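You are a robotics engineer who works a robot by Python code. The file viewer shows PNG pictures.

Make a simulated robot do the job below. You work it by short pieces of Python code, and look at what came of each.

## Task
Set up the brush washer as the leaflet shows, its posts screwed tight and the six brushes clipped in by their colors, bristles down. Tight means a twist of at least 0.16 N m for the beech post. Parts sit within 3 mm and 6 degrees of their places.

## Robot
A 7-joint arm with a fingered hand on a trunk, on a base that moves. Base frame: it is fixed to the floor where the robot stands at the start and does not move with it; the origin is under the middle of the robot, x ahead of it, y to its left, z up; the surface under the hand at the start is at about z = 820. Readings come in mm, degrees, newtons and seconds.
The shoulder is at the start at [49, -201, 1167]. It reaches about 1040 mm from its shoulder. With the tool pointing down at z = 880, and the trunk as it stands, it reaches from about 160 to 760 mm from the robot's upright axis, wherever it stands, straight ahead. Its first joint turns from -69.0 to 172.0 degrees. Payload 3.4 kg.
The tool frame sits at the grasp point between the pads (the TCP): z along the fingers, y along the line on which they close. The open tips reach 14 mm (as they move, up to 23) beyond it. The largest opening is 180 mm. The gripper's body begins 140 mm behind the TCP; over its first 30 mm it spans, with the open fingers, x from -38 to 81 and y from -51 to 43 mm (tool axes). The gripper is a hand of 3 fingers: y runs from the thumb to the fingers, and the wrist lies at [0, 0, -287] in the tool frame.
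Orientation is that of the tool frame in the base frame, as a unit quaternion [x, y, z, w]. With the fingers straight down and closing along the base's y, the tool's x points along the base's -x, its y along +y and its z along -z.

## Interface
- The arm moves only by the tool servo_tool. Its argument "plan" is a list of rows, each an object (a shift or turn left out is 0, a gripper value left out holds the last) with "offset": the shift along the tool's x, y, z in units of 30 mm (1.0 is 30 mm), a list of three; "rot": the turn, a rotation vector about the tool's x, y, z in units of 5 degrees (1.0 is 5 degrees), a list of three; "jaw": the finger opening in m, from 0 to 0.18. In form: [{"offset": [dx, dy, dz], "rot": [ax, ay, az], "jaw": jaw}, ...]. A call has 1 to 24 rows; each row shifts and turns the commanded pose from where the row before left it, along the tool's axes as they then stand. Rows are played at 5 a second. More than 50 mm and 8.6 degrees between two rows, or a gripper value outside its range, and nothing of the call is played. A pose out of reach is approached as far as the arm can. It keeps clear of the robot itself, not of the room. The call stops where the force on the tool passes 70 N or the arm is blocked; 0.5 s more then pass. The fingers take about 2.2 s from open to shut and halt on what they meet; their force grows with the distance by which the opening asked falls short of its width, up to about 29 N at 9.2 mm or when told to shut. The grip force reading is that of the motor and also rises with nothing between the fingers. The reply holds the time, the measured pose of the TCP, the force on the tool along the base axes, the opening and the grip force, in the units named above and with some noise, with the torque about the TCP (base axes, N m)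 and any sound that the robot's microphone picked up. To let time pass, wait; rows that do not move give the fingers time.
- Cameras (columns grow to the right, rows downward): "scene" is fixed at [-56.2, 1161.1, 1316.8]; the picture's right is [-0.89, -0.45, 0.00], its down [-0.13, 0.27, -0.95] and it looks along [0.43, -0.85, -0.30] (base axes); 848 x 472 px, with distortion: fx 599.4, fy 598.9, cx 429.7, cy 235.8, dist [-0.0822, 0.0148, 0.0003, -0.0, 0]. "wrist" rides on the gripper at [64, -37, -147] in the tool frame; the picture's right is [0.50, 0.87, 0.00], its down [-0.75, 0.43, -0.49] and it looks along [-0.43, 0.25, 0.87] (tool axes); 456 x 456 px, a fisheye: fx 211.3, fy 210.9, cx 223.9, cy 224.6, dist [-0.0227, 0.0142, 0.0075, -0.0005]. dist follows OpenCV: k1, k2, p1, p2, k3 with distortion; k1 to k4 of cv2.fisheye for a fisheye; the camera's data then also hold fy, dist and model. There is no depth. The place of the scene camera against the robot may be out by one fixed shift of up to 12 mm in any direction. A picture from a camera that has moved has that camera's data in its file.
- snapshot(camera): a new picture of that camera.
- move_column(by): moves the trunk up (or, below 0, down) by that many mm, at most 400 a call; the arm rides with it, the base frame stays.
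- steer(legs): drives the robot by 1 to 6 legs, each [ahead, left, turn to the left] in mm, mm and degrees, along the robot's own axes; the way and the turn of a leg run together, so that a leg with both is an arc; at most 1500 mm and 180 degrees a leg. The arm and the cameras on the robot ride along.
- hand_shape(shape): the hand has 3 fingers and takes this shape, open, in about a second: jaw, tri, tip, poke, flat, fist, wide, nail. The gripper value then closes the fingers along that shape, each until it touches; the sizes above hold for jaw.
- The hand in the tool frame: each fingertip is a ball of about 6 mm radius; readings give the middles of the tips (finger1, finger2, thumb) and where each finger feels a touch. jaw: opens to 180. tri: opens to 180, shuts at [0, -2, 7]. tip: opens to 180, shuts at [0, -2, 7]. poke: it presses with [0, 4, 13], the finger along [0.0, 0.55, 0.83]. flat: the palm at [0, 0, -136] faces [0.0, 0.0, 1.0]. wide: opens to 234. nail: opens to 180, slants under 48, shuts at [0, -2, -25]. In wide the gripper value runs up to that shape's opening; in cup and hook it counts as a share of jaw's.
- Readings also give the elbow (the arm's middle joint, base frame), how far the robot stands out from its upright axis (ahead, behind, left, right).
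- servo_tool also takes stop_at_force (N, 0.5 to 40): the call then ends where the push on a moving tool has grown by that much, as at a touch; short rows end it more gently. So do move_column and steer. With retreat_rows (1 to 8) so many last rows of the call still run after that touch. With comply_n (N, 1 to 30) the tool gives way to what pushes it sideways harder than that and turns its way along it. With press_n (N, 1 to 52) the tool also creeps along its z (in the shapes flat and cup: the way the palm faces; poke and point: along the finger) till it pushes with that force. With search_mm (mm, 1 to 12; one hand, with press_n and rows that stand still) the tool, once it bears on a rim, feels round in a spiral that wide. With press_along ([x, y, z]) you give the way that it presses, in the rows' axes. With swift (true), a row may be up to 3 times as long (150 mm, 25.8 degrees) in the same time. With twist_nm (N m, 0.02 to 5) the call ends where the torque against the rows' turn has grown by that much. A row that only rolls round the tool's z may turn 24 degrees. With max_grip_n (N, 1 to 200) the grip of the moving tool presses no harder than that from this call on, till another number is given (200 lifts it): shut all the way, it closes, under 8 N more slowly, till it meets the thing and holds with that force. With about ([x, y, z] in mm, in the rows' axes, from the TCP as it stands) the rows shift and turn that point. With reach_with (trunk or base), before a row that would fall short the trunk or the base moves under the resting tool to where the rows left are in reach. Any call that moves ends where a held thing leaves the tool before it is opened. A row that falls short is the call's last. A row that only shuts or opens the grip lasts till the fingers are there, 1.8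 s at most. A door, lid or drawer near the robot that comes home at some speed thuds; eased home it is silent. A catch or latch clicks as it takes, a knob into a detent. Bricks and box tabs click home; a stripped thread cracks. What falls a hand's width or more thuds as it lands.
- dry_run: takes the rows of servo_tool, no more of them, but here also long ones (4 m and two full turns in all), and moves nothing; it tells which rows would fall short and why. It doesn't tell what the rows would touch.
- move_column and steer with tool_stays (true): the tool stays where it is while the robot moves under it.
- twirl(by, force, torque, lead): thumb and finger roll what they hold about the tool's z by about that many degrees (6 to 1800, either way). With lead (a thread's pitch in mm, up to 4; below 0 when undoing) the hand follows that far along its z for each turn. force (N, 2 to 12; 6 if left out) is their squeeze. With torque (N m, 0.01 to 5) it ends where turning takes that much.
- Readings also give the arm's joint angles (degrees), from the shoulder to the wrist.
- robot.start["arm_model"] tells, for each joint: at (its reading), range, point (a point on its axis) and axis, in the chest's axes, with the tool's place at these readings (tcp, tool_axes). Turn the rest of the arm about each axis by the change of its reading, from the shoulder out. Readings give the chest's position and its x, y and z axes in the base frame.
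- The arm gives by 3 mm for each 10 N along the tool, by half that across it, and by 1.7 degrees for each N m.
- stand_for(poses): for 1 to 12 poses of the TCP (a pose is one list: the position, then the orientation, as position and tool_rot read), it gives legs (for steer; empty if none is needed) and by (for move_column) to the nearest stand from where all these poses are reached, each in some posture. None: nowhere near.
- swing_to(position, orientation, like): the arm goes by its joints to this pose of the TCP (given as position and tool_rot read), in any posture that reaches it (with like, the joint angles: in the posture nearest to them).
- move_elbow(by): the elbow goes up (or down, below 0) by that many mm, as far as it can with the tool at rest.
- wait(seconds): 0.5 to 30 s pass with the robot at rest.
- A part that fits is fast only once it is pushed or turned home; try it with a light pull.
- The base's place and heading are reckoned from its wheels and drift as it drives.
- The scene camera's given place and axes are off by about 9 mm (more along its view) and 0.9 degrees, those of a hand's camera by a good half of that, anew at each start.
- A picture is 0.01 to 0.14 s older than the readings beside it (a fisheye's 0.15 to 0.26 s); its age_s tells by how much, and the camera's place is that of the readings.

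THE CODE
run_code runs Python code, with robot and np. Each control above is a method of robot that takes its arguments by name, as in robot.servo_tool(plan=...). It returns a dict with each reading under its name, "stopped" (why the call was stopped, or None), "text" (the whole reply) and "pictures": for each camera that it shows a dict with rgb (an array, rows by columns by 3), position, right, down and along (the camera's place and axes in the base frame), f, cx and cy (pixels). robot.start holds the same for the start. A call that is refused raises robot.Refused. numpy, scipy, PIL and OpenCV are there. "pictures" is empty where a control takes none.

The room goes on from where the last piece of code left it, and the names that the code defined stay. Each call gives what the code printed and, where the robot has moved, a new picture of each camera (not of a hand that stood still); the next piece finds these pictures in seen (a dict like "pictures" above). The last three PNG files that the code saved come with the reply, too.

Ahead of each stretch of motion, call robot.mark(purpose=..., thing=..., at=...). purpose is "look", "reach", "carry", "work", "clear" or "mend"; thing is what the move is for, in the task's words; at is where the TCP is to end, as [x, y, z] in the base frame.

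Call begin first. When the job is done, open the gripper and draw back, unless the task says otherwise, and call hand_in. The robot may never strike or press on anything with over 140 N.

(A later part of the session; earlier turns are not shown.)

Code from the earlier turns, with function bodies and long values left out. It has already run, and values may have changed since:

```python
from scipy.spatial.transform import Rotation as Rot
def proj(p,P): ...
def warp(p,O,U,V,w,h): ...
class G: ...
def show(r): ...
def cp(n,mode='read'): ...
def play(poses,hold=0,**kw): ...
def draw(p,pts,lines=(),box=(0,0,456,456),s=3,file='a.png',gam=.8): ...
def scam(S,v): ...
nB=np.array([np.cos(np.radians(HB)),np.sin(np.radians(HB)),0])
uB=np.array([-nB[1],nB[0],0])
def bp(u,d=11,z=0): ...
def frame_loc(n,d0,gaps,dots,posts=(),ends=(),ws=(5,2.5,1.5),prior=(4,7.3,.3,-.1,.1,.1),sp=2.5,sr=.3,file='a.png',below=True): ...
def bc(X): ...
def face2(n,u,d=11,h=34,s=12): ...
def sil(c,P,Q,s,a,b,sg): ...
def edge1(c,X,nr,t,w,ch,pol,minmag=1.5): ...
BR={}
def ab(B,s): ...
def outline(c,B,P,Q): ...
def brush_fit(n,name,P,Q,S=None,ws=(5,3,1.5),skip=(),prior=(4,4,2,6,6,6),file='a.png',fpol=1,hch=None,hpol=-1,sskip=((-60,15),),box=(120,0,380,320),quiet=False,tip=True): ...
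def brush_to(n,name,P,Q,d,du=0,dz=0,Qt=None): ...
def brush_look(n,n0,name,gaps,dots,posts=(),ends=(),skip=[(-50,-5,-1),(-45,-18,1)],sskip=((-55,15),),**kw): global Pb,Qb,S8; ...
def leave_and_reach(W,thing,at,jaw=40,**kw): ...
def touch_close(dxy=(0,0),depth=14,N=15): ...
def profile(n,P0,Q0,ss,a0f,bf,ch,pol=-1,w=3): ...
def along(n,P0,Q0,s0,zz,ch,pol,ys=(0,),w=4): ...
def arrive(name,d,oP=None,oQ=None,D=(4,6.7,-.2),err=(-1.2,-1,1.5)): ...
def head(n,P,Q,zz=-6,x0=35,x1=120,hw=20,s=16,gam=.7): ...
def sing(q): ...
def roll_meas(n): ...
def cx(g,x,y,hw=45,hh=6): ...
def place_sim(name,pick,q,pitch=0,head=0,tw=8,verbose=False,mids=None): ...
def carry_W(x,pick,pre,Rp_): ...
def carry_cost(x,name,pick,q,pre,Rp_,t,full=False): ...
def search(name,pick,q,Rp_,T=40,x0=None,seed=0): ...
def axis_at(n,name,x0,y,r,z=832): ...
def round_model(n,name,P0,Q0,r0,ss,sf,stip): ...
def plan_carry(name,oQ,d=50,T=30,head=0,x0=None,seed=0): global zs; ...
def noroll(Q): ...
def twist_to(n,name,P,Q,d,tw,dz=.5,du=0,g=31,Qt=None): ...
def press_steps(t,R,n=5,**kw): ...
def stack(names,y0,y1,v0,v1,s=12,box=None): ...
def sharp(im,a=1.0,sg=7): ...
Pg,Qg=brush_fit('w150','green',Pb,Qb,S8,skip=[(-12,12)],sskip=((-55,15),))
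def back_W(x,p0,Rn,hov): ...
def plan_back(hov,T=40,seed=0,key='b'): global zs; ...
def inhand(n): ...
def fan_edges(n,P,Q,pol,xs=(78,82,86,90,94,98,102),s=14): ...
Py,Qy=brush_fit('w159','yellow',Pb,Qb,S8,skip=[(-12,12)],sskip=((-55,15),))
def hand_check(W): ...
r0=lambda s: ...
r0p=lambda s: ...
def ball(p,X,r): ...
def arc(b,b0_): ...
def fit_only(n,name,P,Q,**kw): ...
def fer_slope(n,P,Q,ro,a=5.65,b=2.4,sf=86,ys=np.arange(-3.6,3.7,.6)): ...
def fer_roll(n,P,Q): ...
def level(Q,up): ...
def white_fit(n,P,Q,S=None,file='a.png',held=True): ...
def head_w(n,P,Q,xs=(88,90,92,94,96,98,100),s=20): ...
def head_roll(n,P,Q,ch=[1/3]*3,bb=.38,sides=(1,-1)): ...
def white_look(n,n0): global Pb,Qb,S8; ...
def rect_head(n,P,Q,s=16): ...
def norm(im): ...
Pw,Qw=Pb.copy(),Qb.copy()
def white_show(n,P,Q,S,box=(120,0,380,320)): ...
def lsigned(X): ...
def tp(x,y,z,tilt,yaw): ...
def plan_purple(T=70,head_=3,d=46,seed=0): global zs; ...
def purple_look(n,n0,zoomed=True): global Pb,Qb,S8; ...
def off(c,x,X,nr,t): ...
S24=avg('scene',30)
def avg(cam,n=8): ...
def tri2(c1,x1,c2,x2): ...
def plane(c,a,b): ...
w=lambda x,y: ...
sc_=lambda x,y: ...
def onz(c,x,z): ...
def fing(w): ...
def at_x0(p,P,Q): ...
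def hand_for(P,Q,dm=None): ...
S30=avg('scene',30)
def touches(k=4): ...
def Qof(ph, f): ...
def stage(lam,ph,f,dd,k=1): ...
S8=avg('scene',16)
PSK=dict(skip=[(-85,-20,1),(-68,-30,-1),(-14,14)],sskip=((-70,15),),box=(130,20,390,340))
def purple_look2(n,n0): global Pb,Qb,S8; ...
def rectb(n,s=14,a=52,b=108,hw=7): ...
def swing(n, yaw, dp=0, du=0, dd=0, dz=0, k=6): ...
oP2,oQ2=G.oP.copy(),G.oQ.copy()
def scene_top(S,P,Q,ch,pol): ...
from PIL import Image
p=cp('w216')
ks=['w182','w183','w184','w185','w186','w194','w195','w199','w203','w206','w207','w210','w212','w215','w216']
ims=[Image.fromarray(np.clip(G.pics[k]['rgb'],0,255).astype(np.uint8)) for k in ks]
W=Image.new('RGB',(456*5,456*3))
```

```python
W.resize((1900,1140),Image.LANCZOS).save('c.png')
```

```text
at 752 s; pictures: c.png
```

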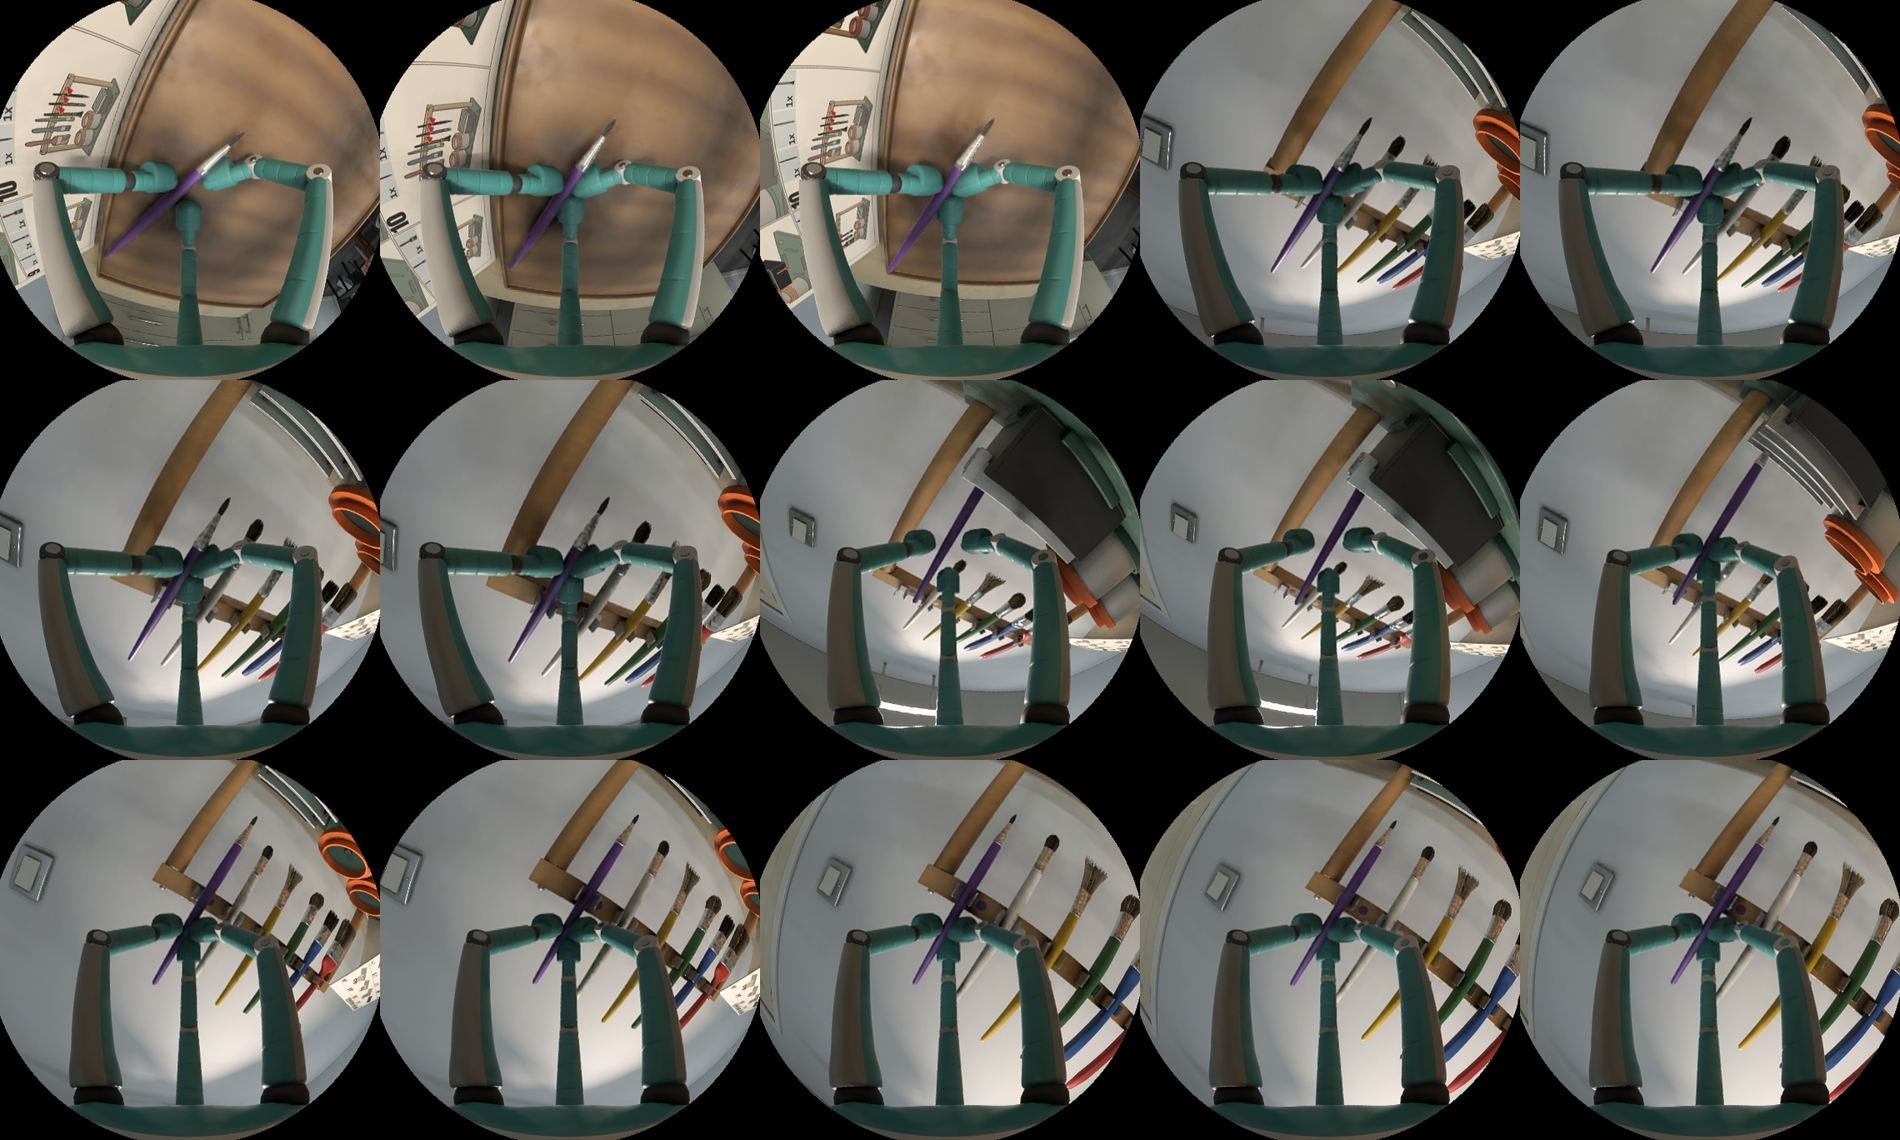

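```python
import cv2
def crop(k,c,w=44,s=9,g=0.8):
    im=G.pics[k]['rgb'].astype(np.float32)
    M=cv2.getRotationMatrix2D(c,30,s);M[:,2]+=np.array([w*s/4,w*s*0.65])-np.array(c)
    o=cv2.warpAffine(im,M,(w*s//2,int(w*s*1.3)),flags=cv2.INTER_CUBIC)
    o=(np.clip(o/np.percentile(o,99.5),0,1)**g*255).astype(np.uint8)
    cv2.putText(o,k,(4,16),0,.6,(0,255,0),1)
    return o
A=[crop(k,c) for k,c in (('w183',(256,178)),('w184',(252,178)),('w185',(252,176)),('w186',(254,174)),('w189',(254,174)),('w193',(254,174)),('w194',(254,174)),('w195',(254,174)))]
B=[crop(k,(294,88)) for k in ('w207','w208','w210','w211','w212','w214','w215','w216')]
Image.fromarray(np.vstack([np.hstack(A),np.hstack(B)])).save('c.png')
```

```text
at 752 s; pictures: c.png
```

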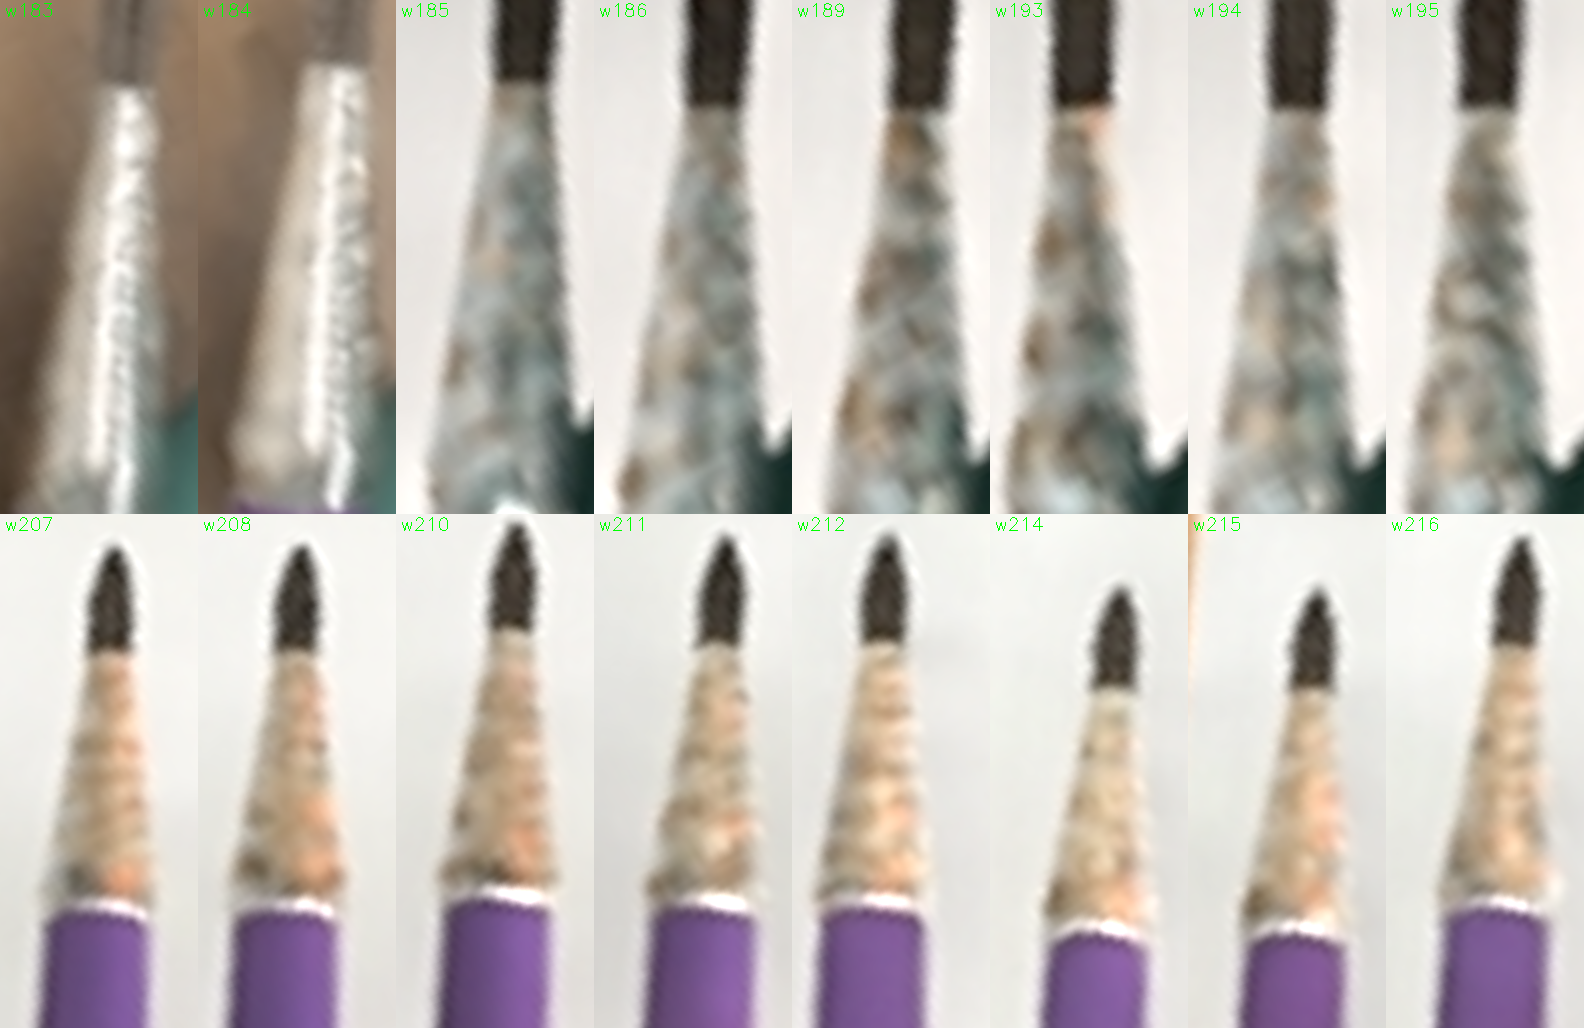

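```python
p=cp('w216')
P0=p['P']+p['R']@oP2; Q0=p['R']@oQ2
pin=P0+Q0@[-41,0,0]
d_=Rot.from_rotvec(uB*np.radians(3.3)).as_matrix()
Pb=pin+d_@(P0-pin);Qb=d_@Q0
oP2=p['R'].T@(Pb-p['P']);oQ2=p['R'].T@Qb
print(np.round(bc(Pb),1),oP2.round(1))
ps=swing('w216',0,dp=-3.5,du=0,dd=13,dz=0.5,k=6)
robot.mark(purpose='mend',thing='purple brush',at=[float(x) for x in ps[-1][0]])
r=play(ps,hold=1,stop_at_force=3.5)
r=robot.servo_tool(plan=[{'jaw':0.0},{},{}],max_grip_n=15);show(r);G.last=r
```

```text
[-145.3   23.4   -3.6] [39.8 -3.9 13.1]
t 753.7 p [ 735.4 -365.6 1137.9] z [ 0.908 -0.372 -0.192] y [ 0.374  0.927 -0.029] F [-1.1, 0.2, 0.6] T [-0.02, 0.03, -0.02] open 9.3 gf 10.4 stop None
   q [51.4, 72.7, -83.0, 93.2, -27.7, -46.2, 28.1] tips [[3.4, 2.9, 6.2], [-5.3, 2.7, 6.9], [0.0, -13.7, 6.4]] {'touch': [None, None, [0.0, -8.9, 5.8]]}
   err [-0.3  0.1 -0.2] [-0.24 -0.04 -0.16]
t 754.3 p [ 735.5 -365.6 1137.8] z [ 0.908 -0.372 -0.192] y [ 0.374  0.927 -0.029] F [-0.3, 0.6, -0.6] T [-0.03, 0.0, 0.04] open 9.5 gf 15.1 stop None
   q [51.4, 72.7, -83.0, 93.1, -27.7, -46.2, 28.2] tips [[3.1, 3.0, 6.1], [-5.3, 2.7, 6.9], [-0.5, -11.9, 6.0]] {'mean force': [-0.34, 0.08, 0.14], 'touch': [None, None, [0.2, -8.0, 6.0]]}
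at 754 s; pictures: scene, wrist
```

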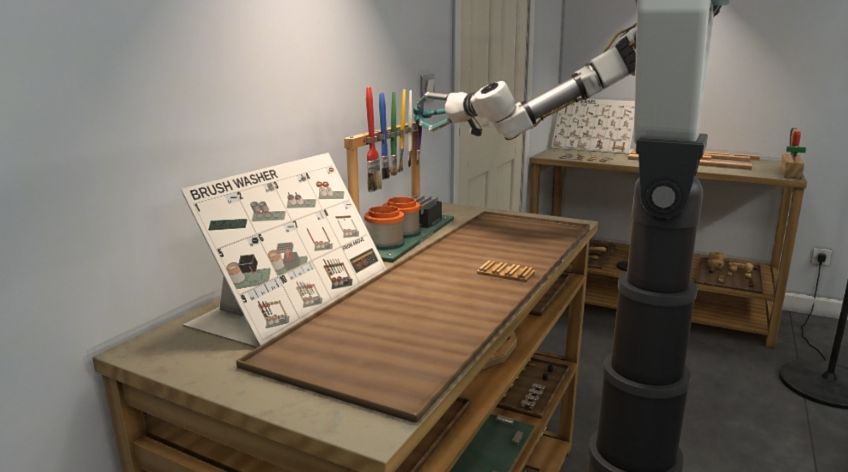

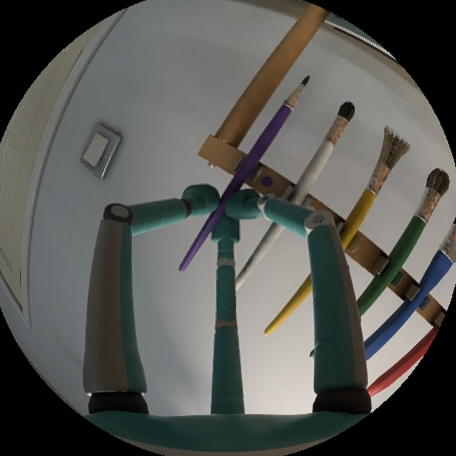

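```python
purple_look2('w217','w216')
print(oP2.round(1),G.oP.round(1))
```

```text
w217 [ 734.6 -365.4 1136. ]
w217 D [ 3.63  6.47 -0.14 -0.09  0.11  0.05 -0.14  0.13] 11 12 0 med 0.18 dots []
white ferrule end [86.6 86.8 86.9] white end [106.8 107.  107.4] yellow ferrule top [44.5 44.5 44.5]
w217 purple in hand [43.1 -2.6 11.4] [ -2.5 -14.    3.3] | du,d,dz [ 2.3 39.5 -6.4] roll,pitch,tilt [23.8 -3.1  1. ] bias [-0.1  -0.    0.5   2.54  0.  ] n 35 med 0.2
at pinch (np.float64(-44.5), array([ 0. , -5.4,  0.7])) tip at [nan]
[39.8 -3.9 13.1] [43.1 -2.6 11.4]
at 754 s; pictures: a.png, b.png
```

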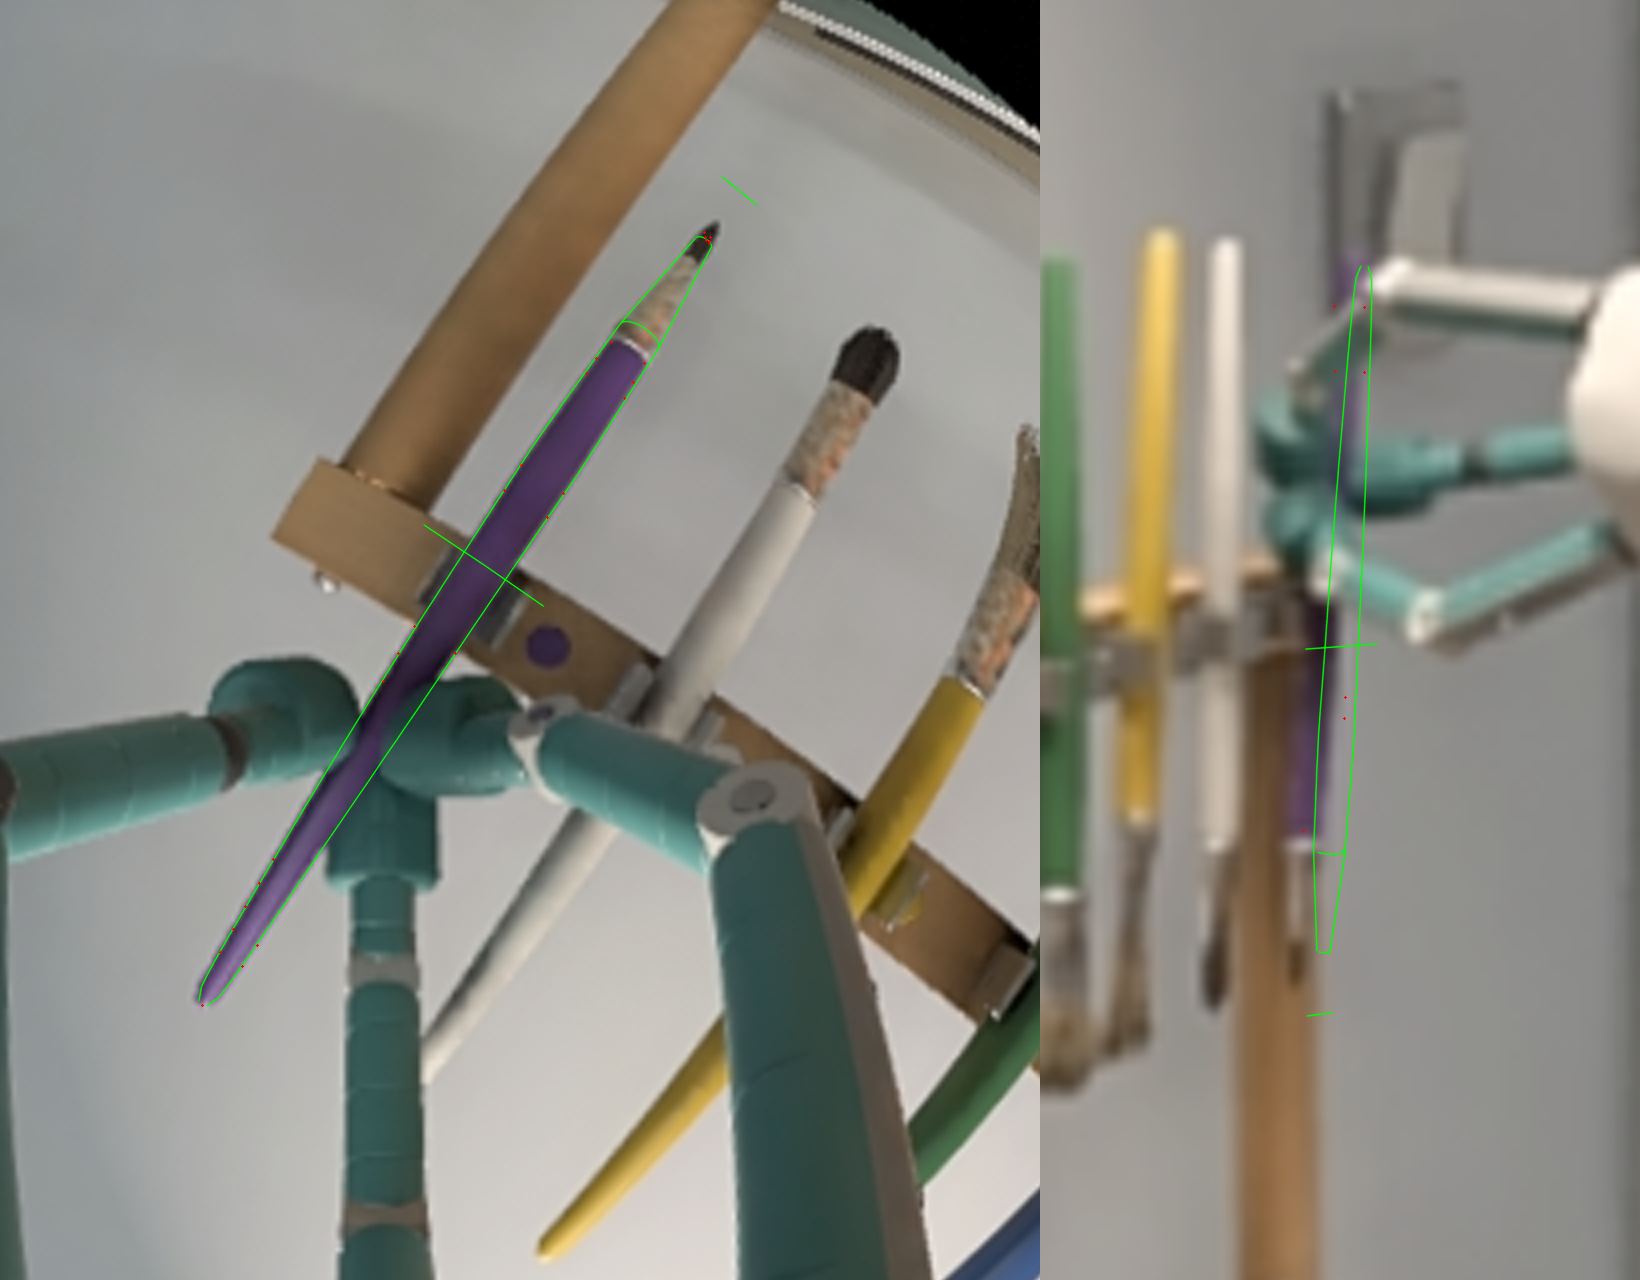

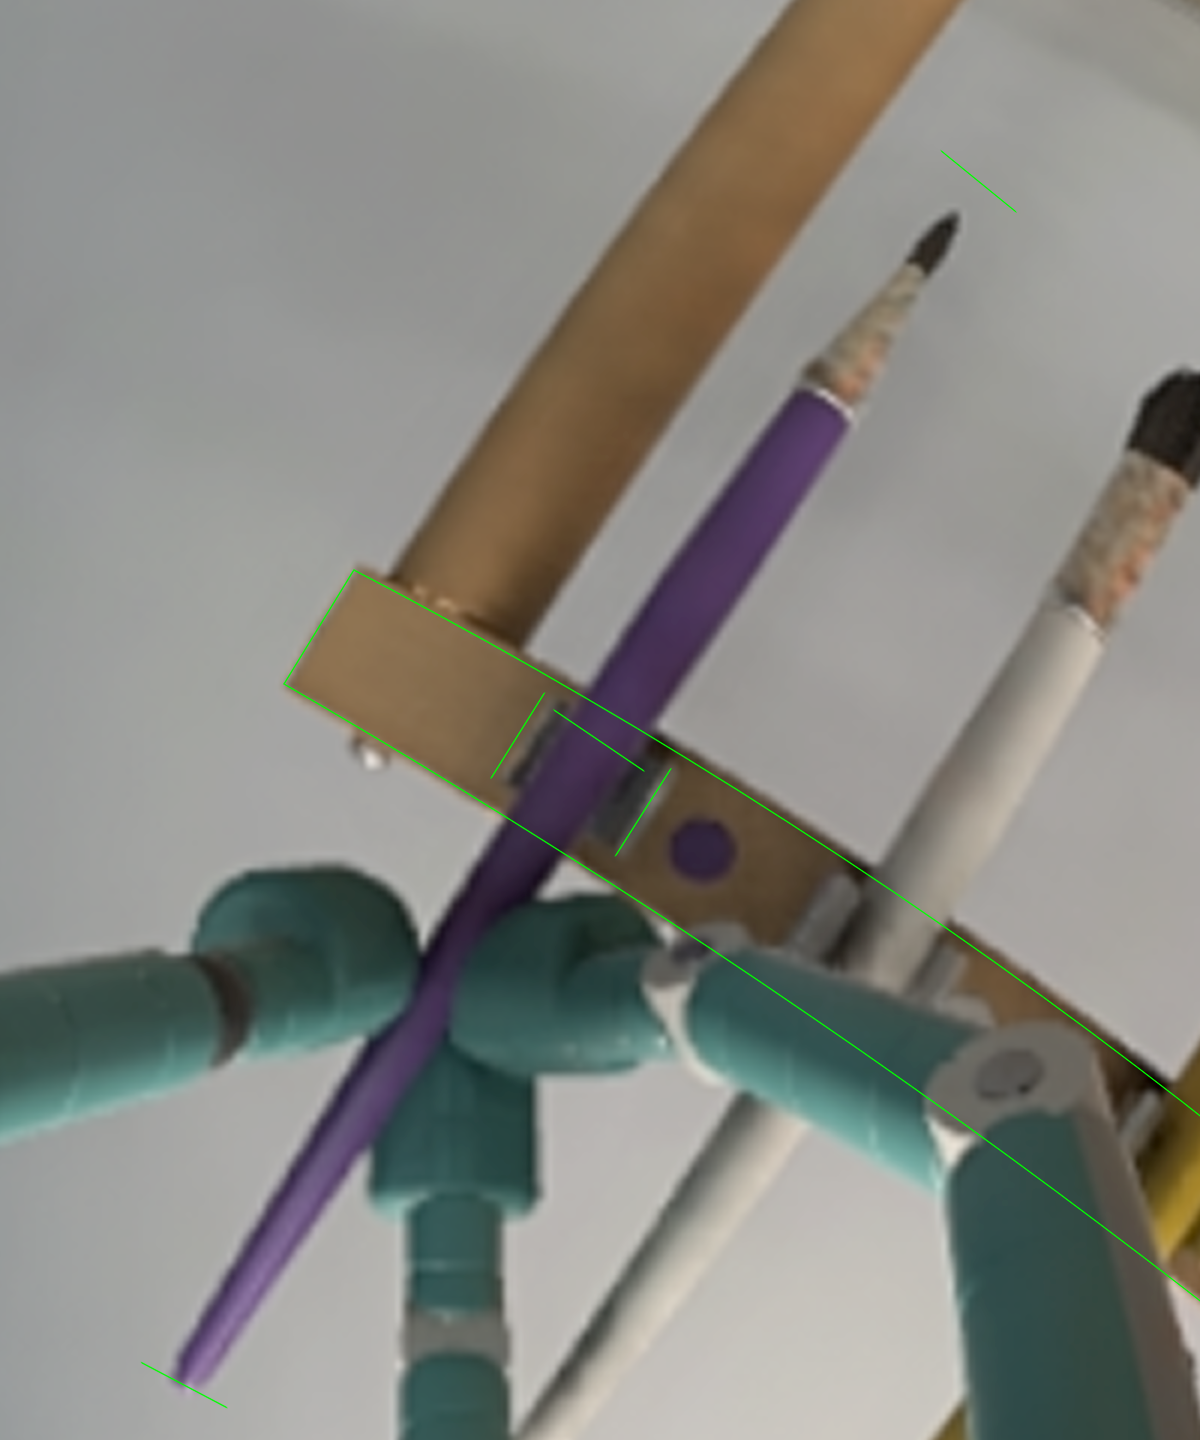

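```python
def refit(n,dps=(-6,-4.5,-3),pr_=(1,1,1,6,2,2)):
    global Pb,Qb
    p=cp(n);out=[]
    for dpit in dps:
        P0=p['P']+p['R']@oP2; Q0=p['R']@oQ2
        pin=P0+Q0@[-41,0,0]
        d_=Rot.from_rotvec(p['R'][:,1]*np.radians(dpit)).as_matrix()
        P1=pin+d_@(P0-pin);Q1=d_@Q0
        print(dpit,np.round(bc(P1),1),end=' ')
        Pb,Qb=brush_fit(n,'purple',P1,Q1,S8,prior=pr_,**PSK)
        print('     pinch',at_x0(p,Pb,Qb))
        out.append((Pb,Qb,G.oP.copy(),G.oQ.copy()))
    return out
o=refit('w217',(-6,-3,-4.5))
```

```text
-6 [-147.    34.1   -3.3] w217 purple in hand [40.5 -1.5 16.1] [ -2.5 -15.7   3.7] | du,d,dz [ 1.1 34.5 -4.8] roll,pitch,tilt [23.8 -4.9  1. ] bias [ 0.01 -0.    0.87  2.    0.  ] n 45 med 0.07
     pinch (np.float64(-42.2), array([ 0. , -4.4,  4.7]))
-3 [-146.    36.1   -3.4] w217 purple in hand [40.3 -1.6 15.8] [ -1.5 -15.5   3.8] | du,d,dz [ 1.1 34.7 -4.5] roll,pitch,tilt [24.8 -4.7  1. ] bias [0.01 0.   0.83 2.23 0.  ] n 45 med 0.11
     pinch (np.float64(-41.9), array([ 0. , -4.5,  4.7]))
-4.5 [-146.5   35.1   -3.4] w217 purple in hand [40.4 -1.7 15.9] [ -2.8 -15.7   3.6] | du,d,dz [ 1.  34.6 -4.7] roll,pitch,tilt [23.5 -4.9  0.9] bias [0.02 0.   0.92 2.14 0.  ] n 45 med 0.08
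     pinch (np.float64(-42.1), array([ 0. , -4.5,  4.6]))
at 754 s; pictures: a.png
```

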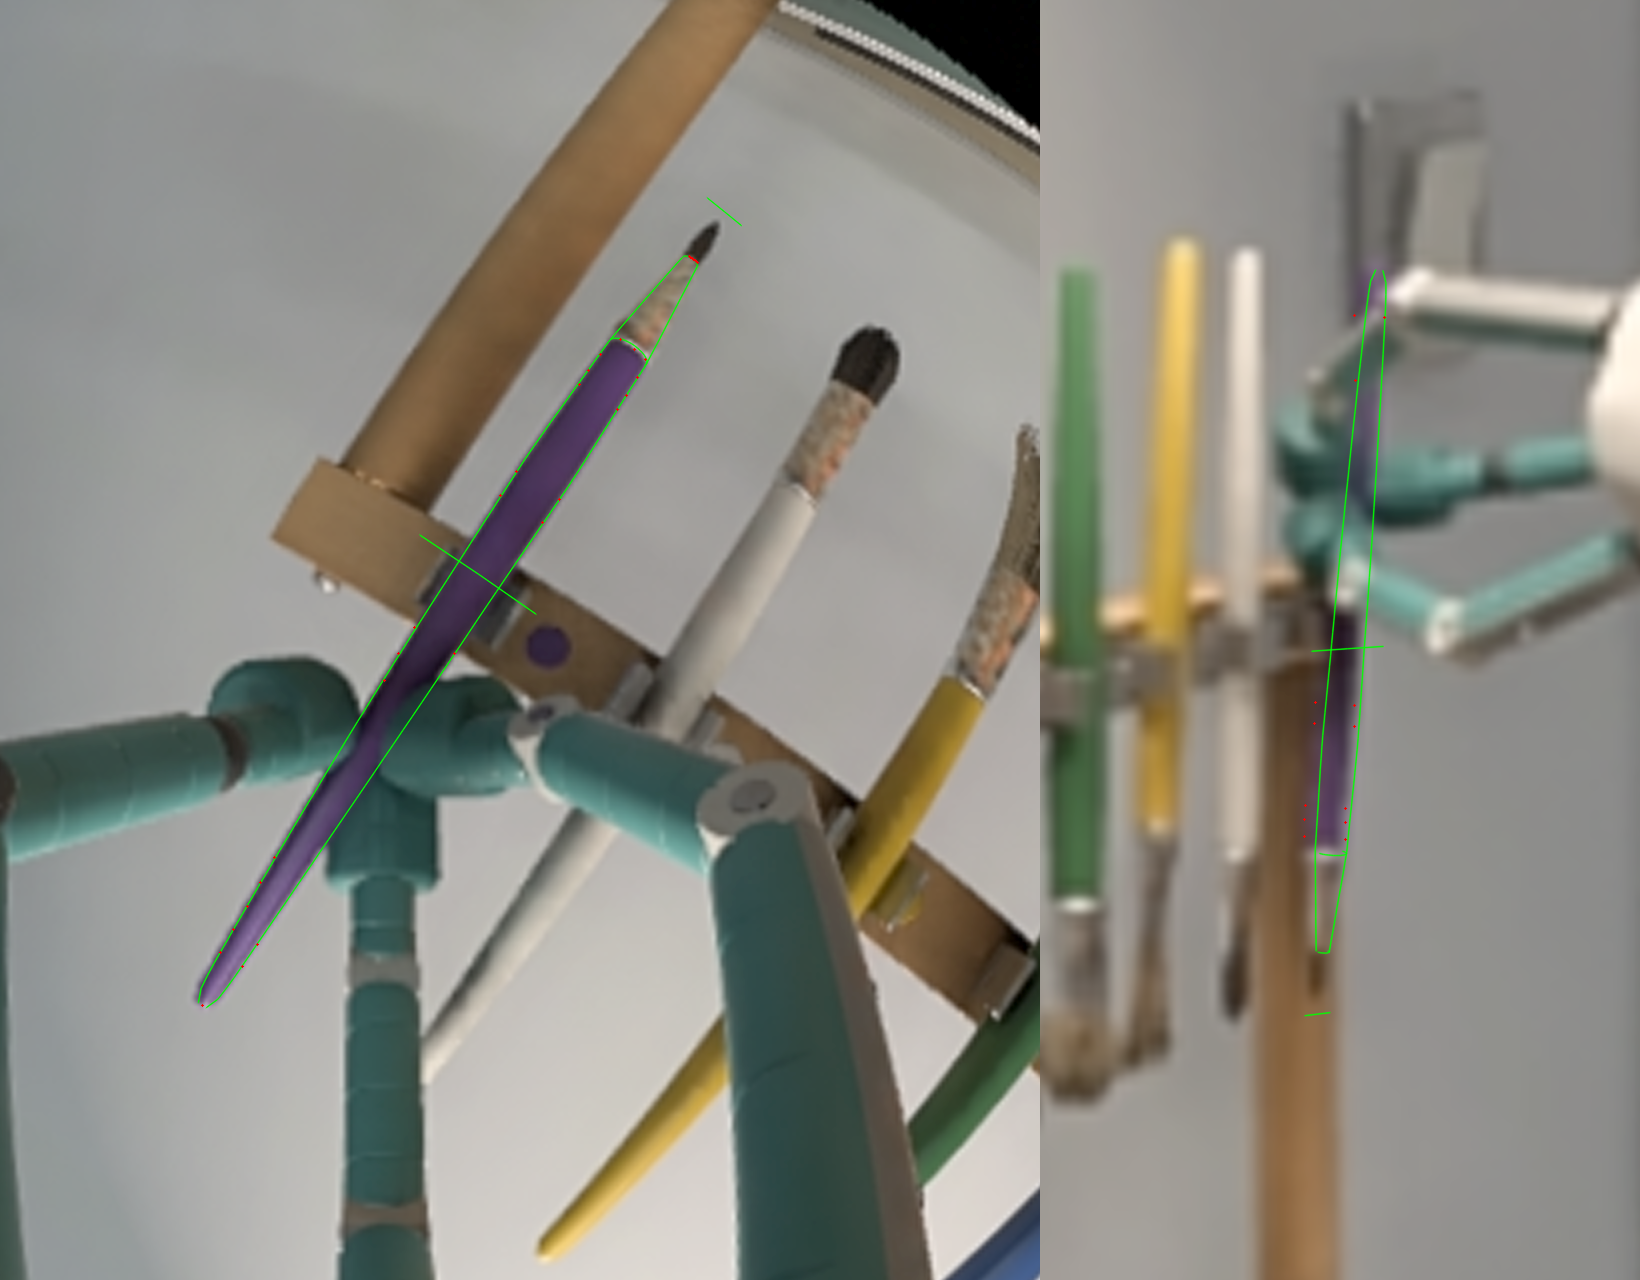

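```python
S31=avg('scene',30)
def scene_line(S,P,Q,s0,s1,ch=(1/3,1/3,1/3),hw=2.5):
    c=scam(S,G.sv);v=P-c['position'];v/=np.linalg.norm(v);side=np.cross(v,Q[:,0]);side/=np.linalg.norm(side);s=4
    f=(warp(c,P+Q[:,0]*s0-side*hw,Q[:,0]/s,side/s,int((s1-s0)*s),int(2*hw*s)).astype(float)@np.array(ch,float)).mean(0)
    return s0+np.arange(len(f))/s,f
Pb,Qb=o[2][0],o[2][1]
Pc=Pb+nB*1.8
for nm,P_,Q_ in (('purple',Pc,Qb),('white',Pw,Qw)):
    s_,f=scene_line(S31,P_,Q_,45,75);print(nm,'ferrule glint s',s_[np.argmax(f)],BR[nm]['fer'],'z',np.round(bc(P_+Q_[:,0]*s_[np.argmax(f)]),1))
    print(f[::4].round())
print(scene_top(S31,Pc,Qb,[0.5,-1,0.5],1),scene_top(S31,Pw,Qw,[1/3]*3,1))
def sc_crop(S,box=(385,75,455,175),s=10):
    return Image.fromarray(np.clip(S['rgb'],0,255).astype(np.uint8)).crop(box).resize(((box[2]-box[0])*s,(box[3]-box[1])*s),Image.BICUBIC)
W=Image.new('RGB',(2100,1000))
for i,S_ in enumerate((S24,S30,S31)): W.paste(sc_crop(S_),(700*i,0))
W.save('c.png')
```

```text
purple ferrule glint s 60.25 (59.1, 88.4) z [-144.4   27.7  -64.7]
[ 62.  63.  63.  63.  64.  65.  65.  64.  61.  62.  65.  68.  80. 104. 129. 142. 134. 113.  93.  84.  83.  83.  85.  88.  92.  95.  97.  98.  99.  99.]
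white ferrule glint s 45.0 (56.3, 86) z [-100.6   21.   -45.7]
[170. 170. 170. 170. 170. 170. 170. 169. 167. 164. 162. 165. 169. 163. 145. 124. 104.  96.  94.  91.  89.  89.  87.  86.  86.  85.  85.  84.  84.  84.]
-110.75 -109.75
at 754 s; pictures: none, as the robot has not moved
```

```python
W.resize((1680,800),Image.LANCZOS).save('c2.png')
```

```text
at 754 s; pictures: c2.png
```

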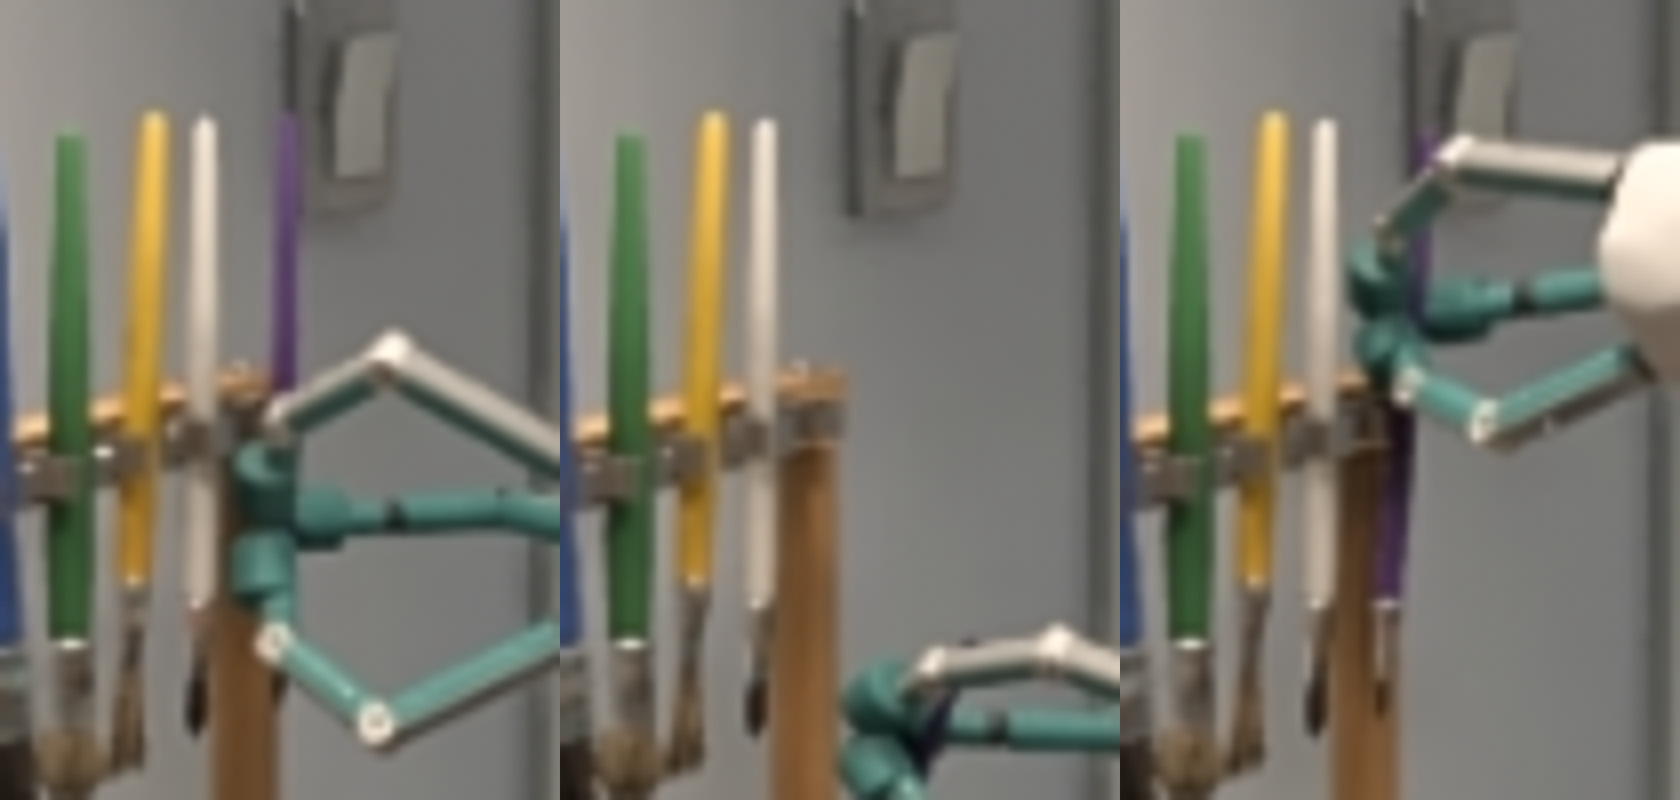

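```python
c=scam(S24,G.sv)
box=(385,75,455,175);s=10
ims=[]
for k,S_ in (('w185',S24),('w186',S24),('w194',S24),('w217',S31)):
    p=cp(k);c=scam(S_,G.sv)
    pts=[p['P']+p['R']@np.array(t) for t in p['tips']]+[p['P']+p['R']@np.array([0,-6,z]) for z in (-25,-60,-100)]
    im=np.array(sc_crop(S_));
    for x in proj(c,np.array(pts)):
        cv2.circle(im,(int((x[0]-box[0]+.5)*s),int((x[1]-box[1]+.5)*s)),5,(255,0,0),-1)
    cv2.putText(im,k,(4,26),0,1,(0,255,0),2);ims.append(im[200:800])
Image.fromarray(np.vstack([np.hstack(ims[:2]),np.hstack(ims[2:])])).save('c3.png')
print({k:v for k,v in S24.items() if k!='rgb'})
```

```text
{'position': array([ -56.2, 1161.1, 1316.8]), 'right': array([-0.894 , -0.4481,  0.    ]), 'down': array([-0.134 ,  0.2673, -0.9543]), 'along': array([ 0.4276, -0.8531, -0.299 ]), 'f': 599.4, 'cx': 429.7, 'cy': 235.8, 'fy': 598.9, 'dist': array([-0.0822,  0.0148,  0.0003, -0.    ,  0.    ]), 'model': 'radial', 'age_s': 0.111}
at 754 s; pictures: c3.png
```

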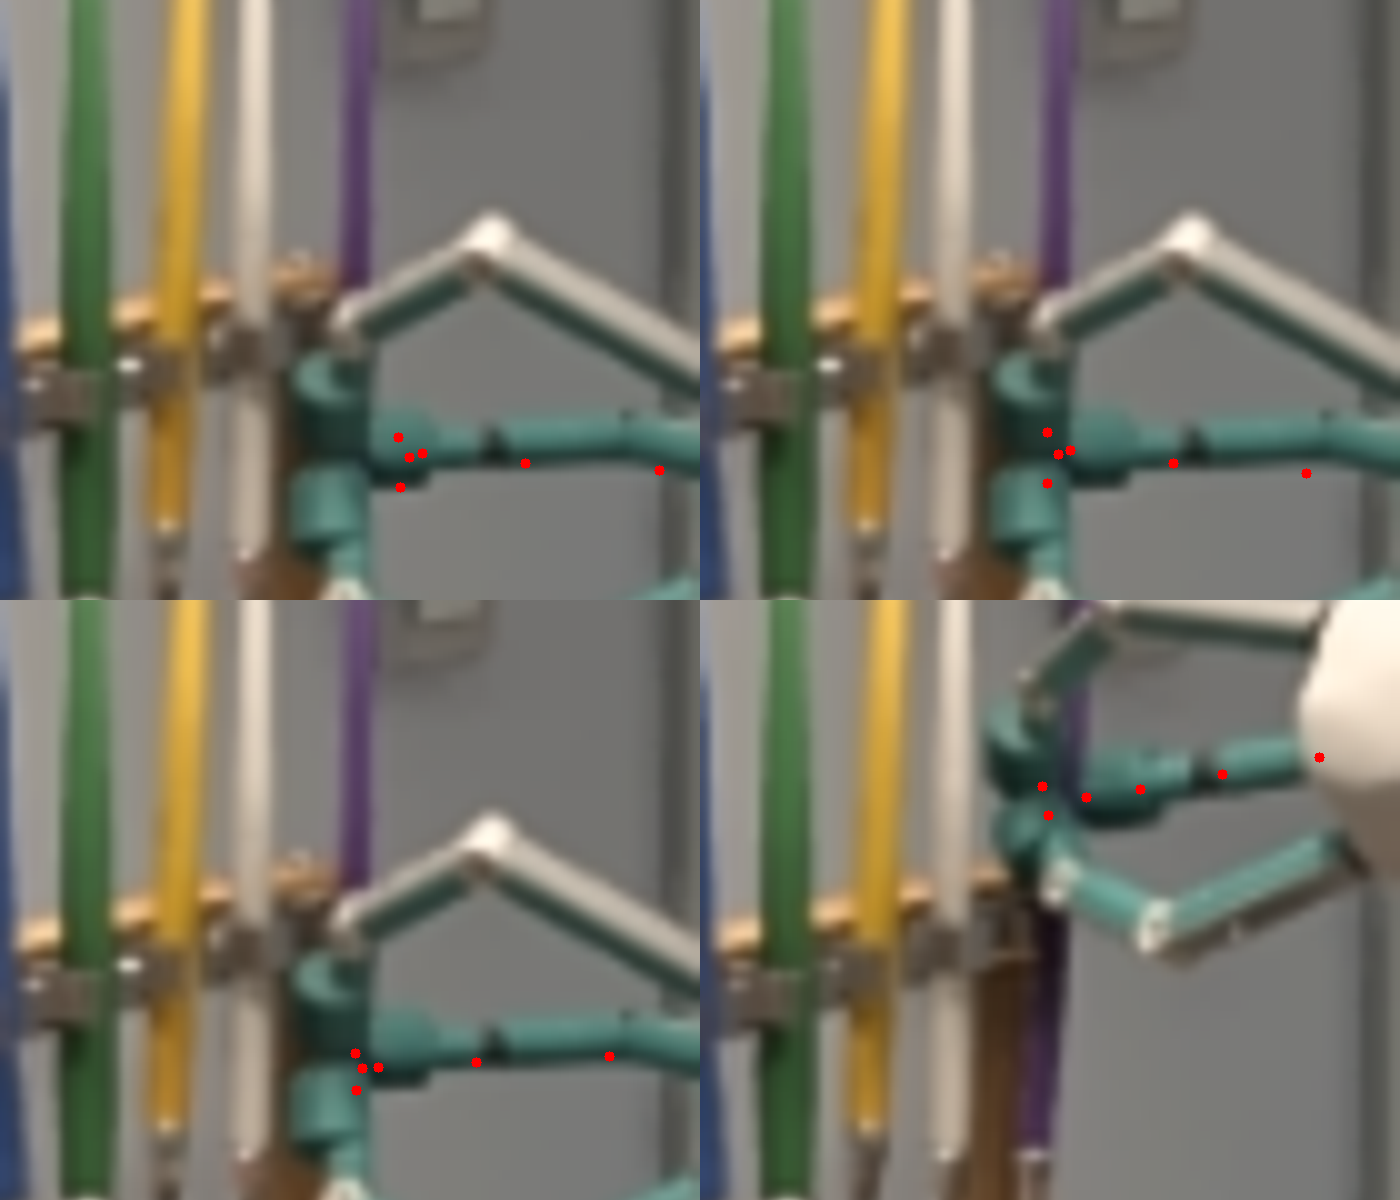

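```python
def prof_img(S,col,r0,r1,hw=0.6,slope=0):
    im=S['rgb'].astype(np.float32);rr=np.arange(r0,r1,0.25);o=0
    for dx in (-hw,0,hw):
        o=o+cv2.remap(im,(col+dx+slope*(rr-r0)).astype(np.float32)[:,None],rr.astype(np.float32)[:,None],cv2.INTER_CUBIC)[:,0]
    return rr,o/3
import matplotlib
```

```text
Traceback (most recent call last):
  File "code397", line 6, in <module>
    import matplotlib
ModuleNotFoundError: No module named 'matplotlib'
at 754 s; pictures: none, as the robot has not moved
```

```python
W=Image.new('RGB',(1200,1200))
for i,S_ in enumerate((S24,S31)):
    for j,bx in enumerate(((405,82,429,106),(403,147,427,171))):
        a=np.array(sc_crop(S_,bx,25)).astype(float);a=np.clip((a-30)*1.6,0,255).astype(np.uint8)
        for k in range(0,600,50): a[k,:12]=(255,0,0)
        W.paste(Image.fromarray(a),(600*i,600*j))
W.save('c4.png')
c=scam(S31,G.sv)
for nm,X in (('top24',bp(-145.3,37,107.8)),('tip24',bp(-145.3,37,-102.5)),('top now',Pc+Qb[:,0]*-107),('tip now',Pc+Qb[:,0]*103.3)):
    print(nm,proj(c,np.array([X])).round(2),np.round(bc(X),1))
```

```text
top24 [[421.4   89.27]] [-145.3   37.   107.8]
tip24 [[421.  163.2]] [-145.3   37.  -102.5]
top now [[422.84  91.48]] [-144.1   42.   101.9]
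tip now [[416.79 164.62]] [-144.5   24.  -107.6]
at 754 s; pictures: c4.png
```

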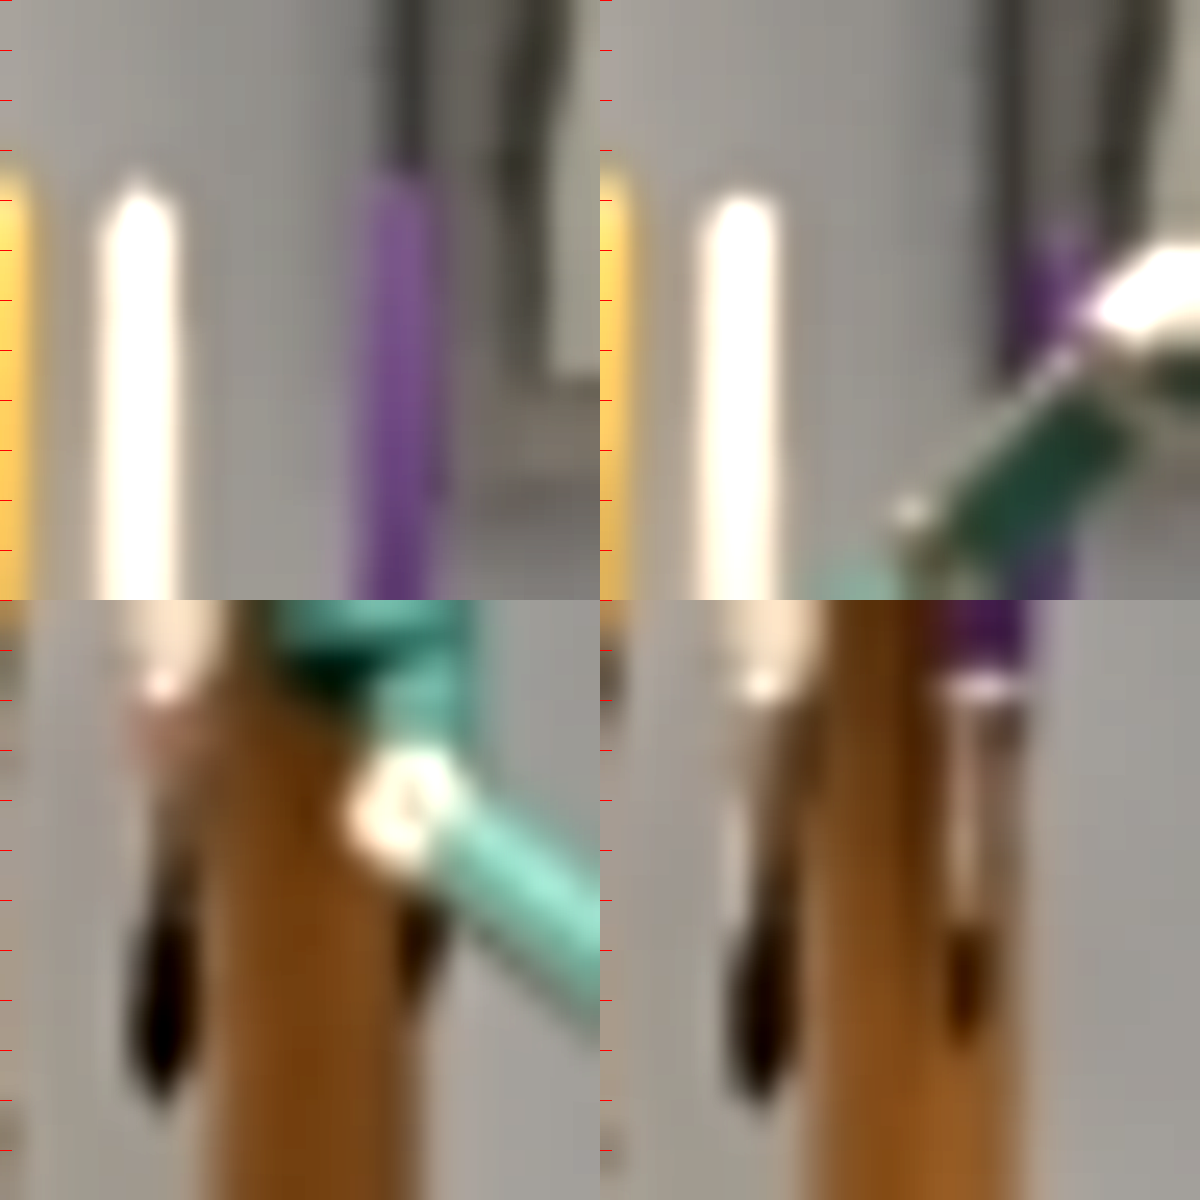

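```python
p=cp('w217')
los=(Pb+Qb[:,0]*-42)-p['position'];los/=np.linalg.norm(los)
Pb=Pb+los*1.8
oP2=p['R'].T@(Pb-p['P']);oQ2=p['R'].T@Qb
print(np.round(bc(Pb),1),at_x0(p,Pb,Qb))
ps=swing('w217',0,dp=4.6,du=-0.5,dd=3.5,dz=1.9,k=4)
robot.mark(purpose='mend',thing='purple brush',at=[float(x) for x in ps[-1][0]])
r=play(ps,hold=3,stop_at_force=3.5,max_grip_n=21)
purple_look2('w218','w217')
```

```text
[-144.7   32.9   -4.3] (np.float64(-41.3), array([ 0. , -4.1,  6.4]))
t 755.9 p [ 735.8 -366.4 1141.6] z [ 0.891 -0.373 -0.26 ] y [ 0.37   0.927 -0.063] F [-0.2, 0.7, -0.3] T [-0.02, 0.01, 0.04] open 10.0 gf 21.2 stop None
   q [54.1, 73.5, -83.6, 95.7, -18.9, -45.7, 19.0] tips [[3.1, 3.0, 6.1], [-4.6, 2.4, 5.9], [-0.5, -11.9, 6.0]] {'mean force': [0.34, -0.15, -0.34], 'touch': [None, None, [0.3, -8.6, 5.5]]}
   err [ 0.2 -0.2  1.2] [-0.21 -0.16 -0.12]
w218 [ 736.3 -365.6 1138.8]
w218 D [ 3.6   6.43 -0.75 -0.04  0.11  0.05 -0.08  0.14] 11 12 0 med 0.11 dots []
white ferrule end [87.3 87.7 87.8] white end [107.6 107.8 107.8] yellow ferrule top [45.3 45.3 45.1]
w218 purple in hand [39.6 -0.3 16.9] [ -3.  -17.9   4.7] | du,d,dz [ 1.2 35.4 -1.9] roll,pitch,tilt [23.3 -2.9  0.7] bias [-0.04 -0.    0.76  1.3   0.  ] n 44 med 0.13
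at pinch (np.float64(-41.7), array([ 0. , -4. ,  4.2])) tip at [102.4]
at 756 s; pictures: scene, wrist, a.png, b.png
```

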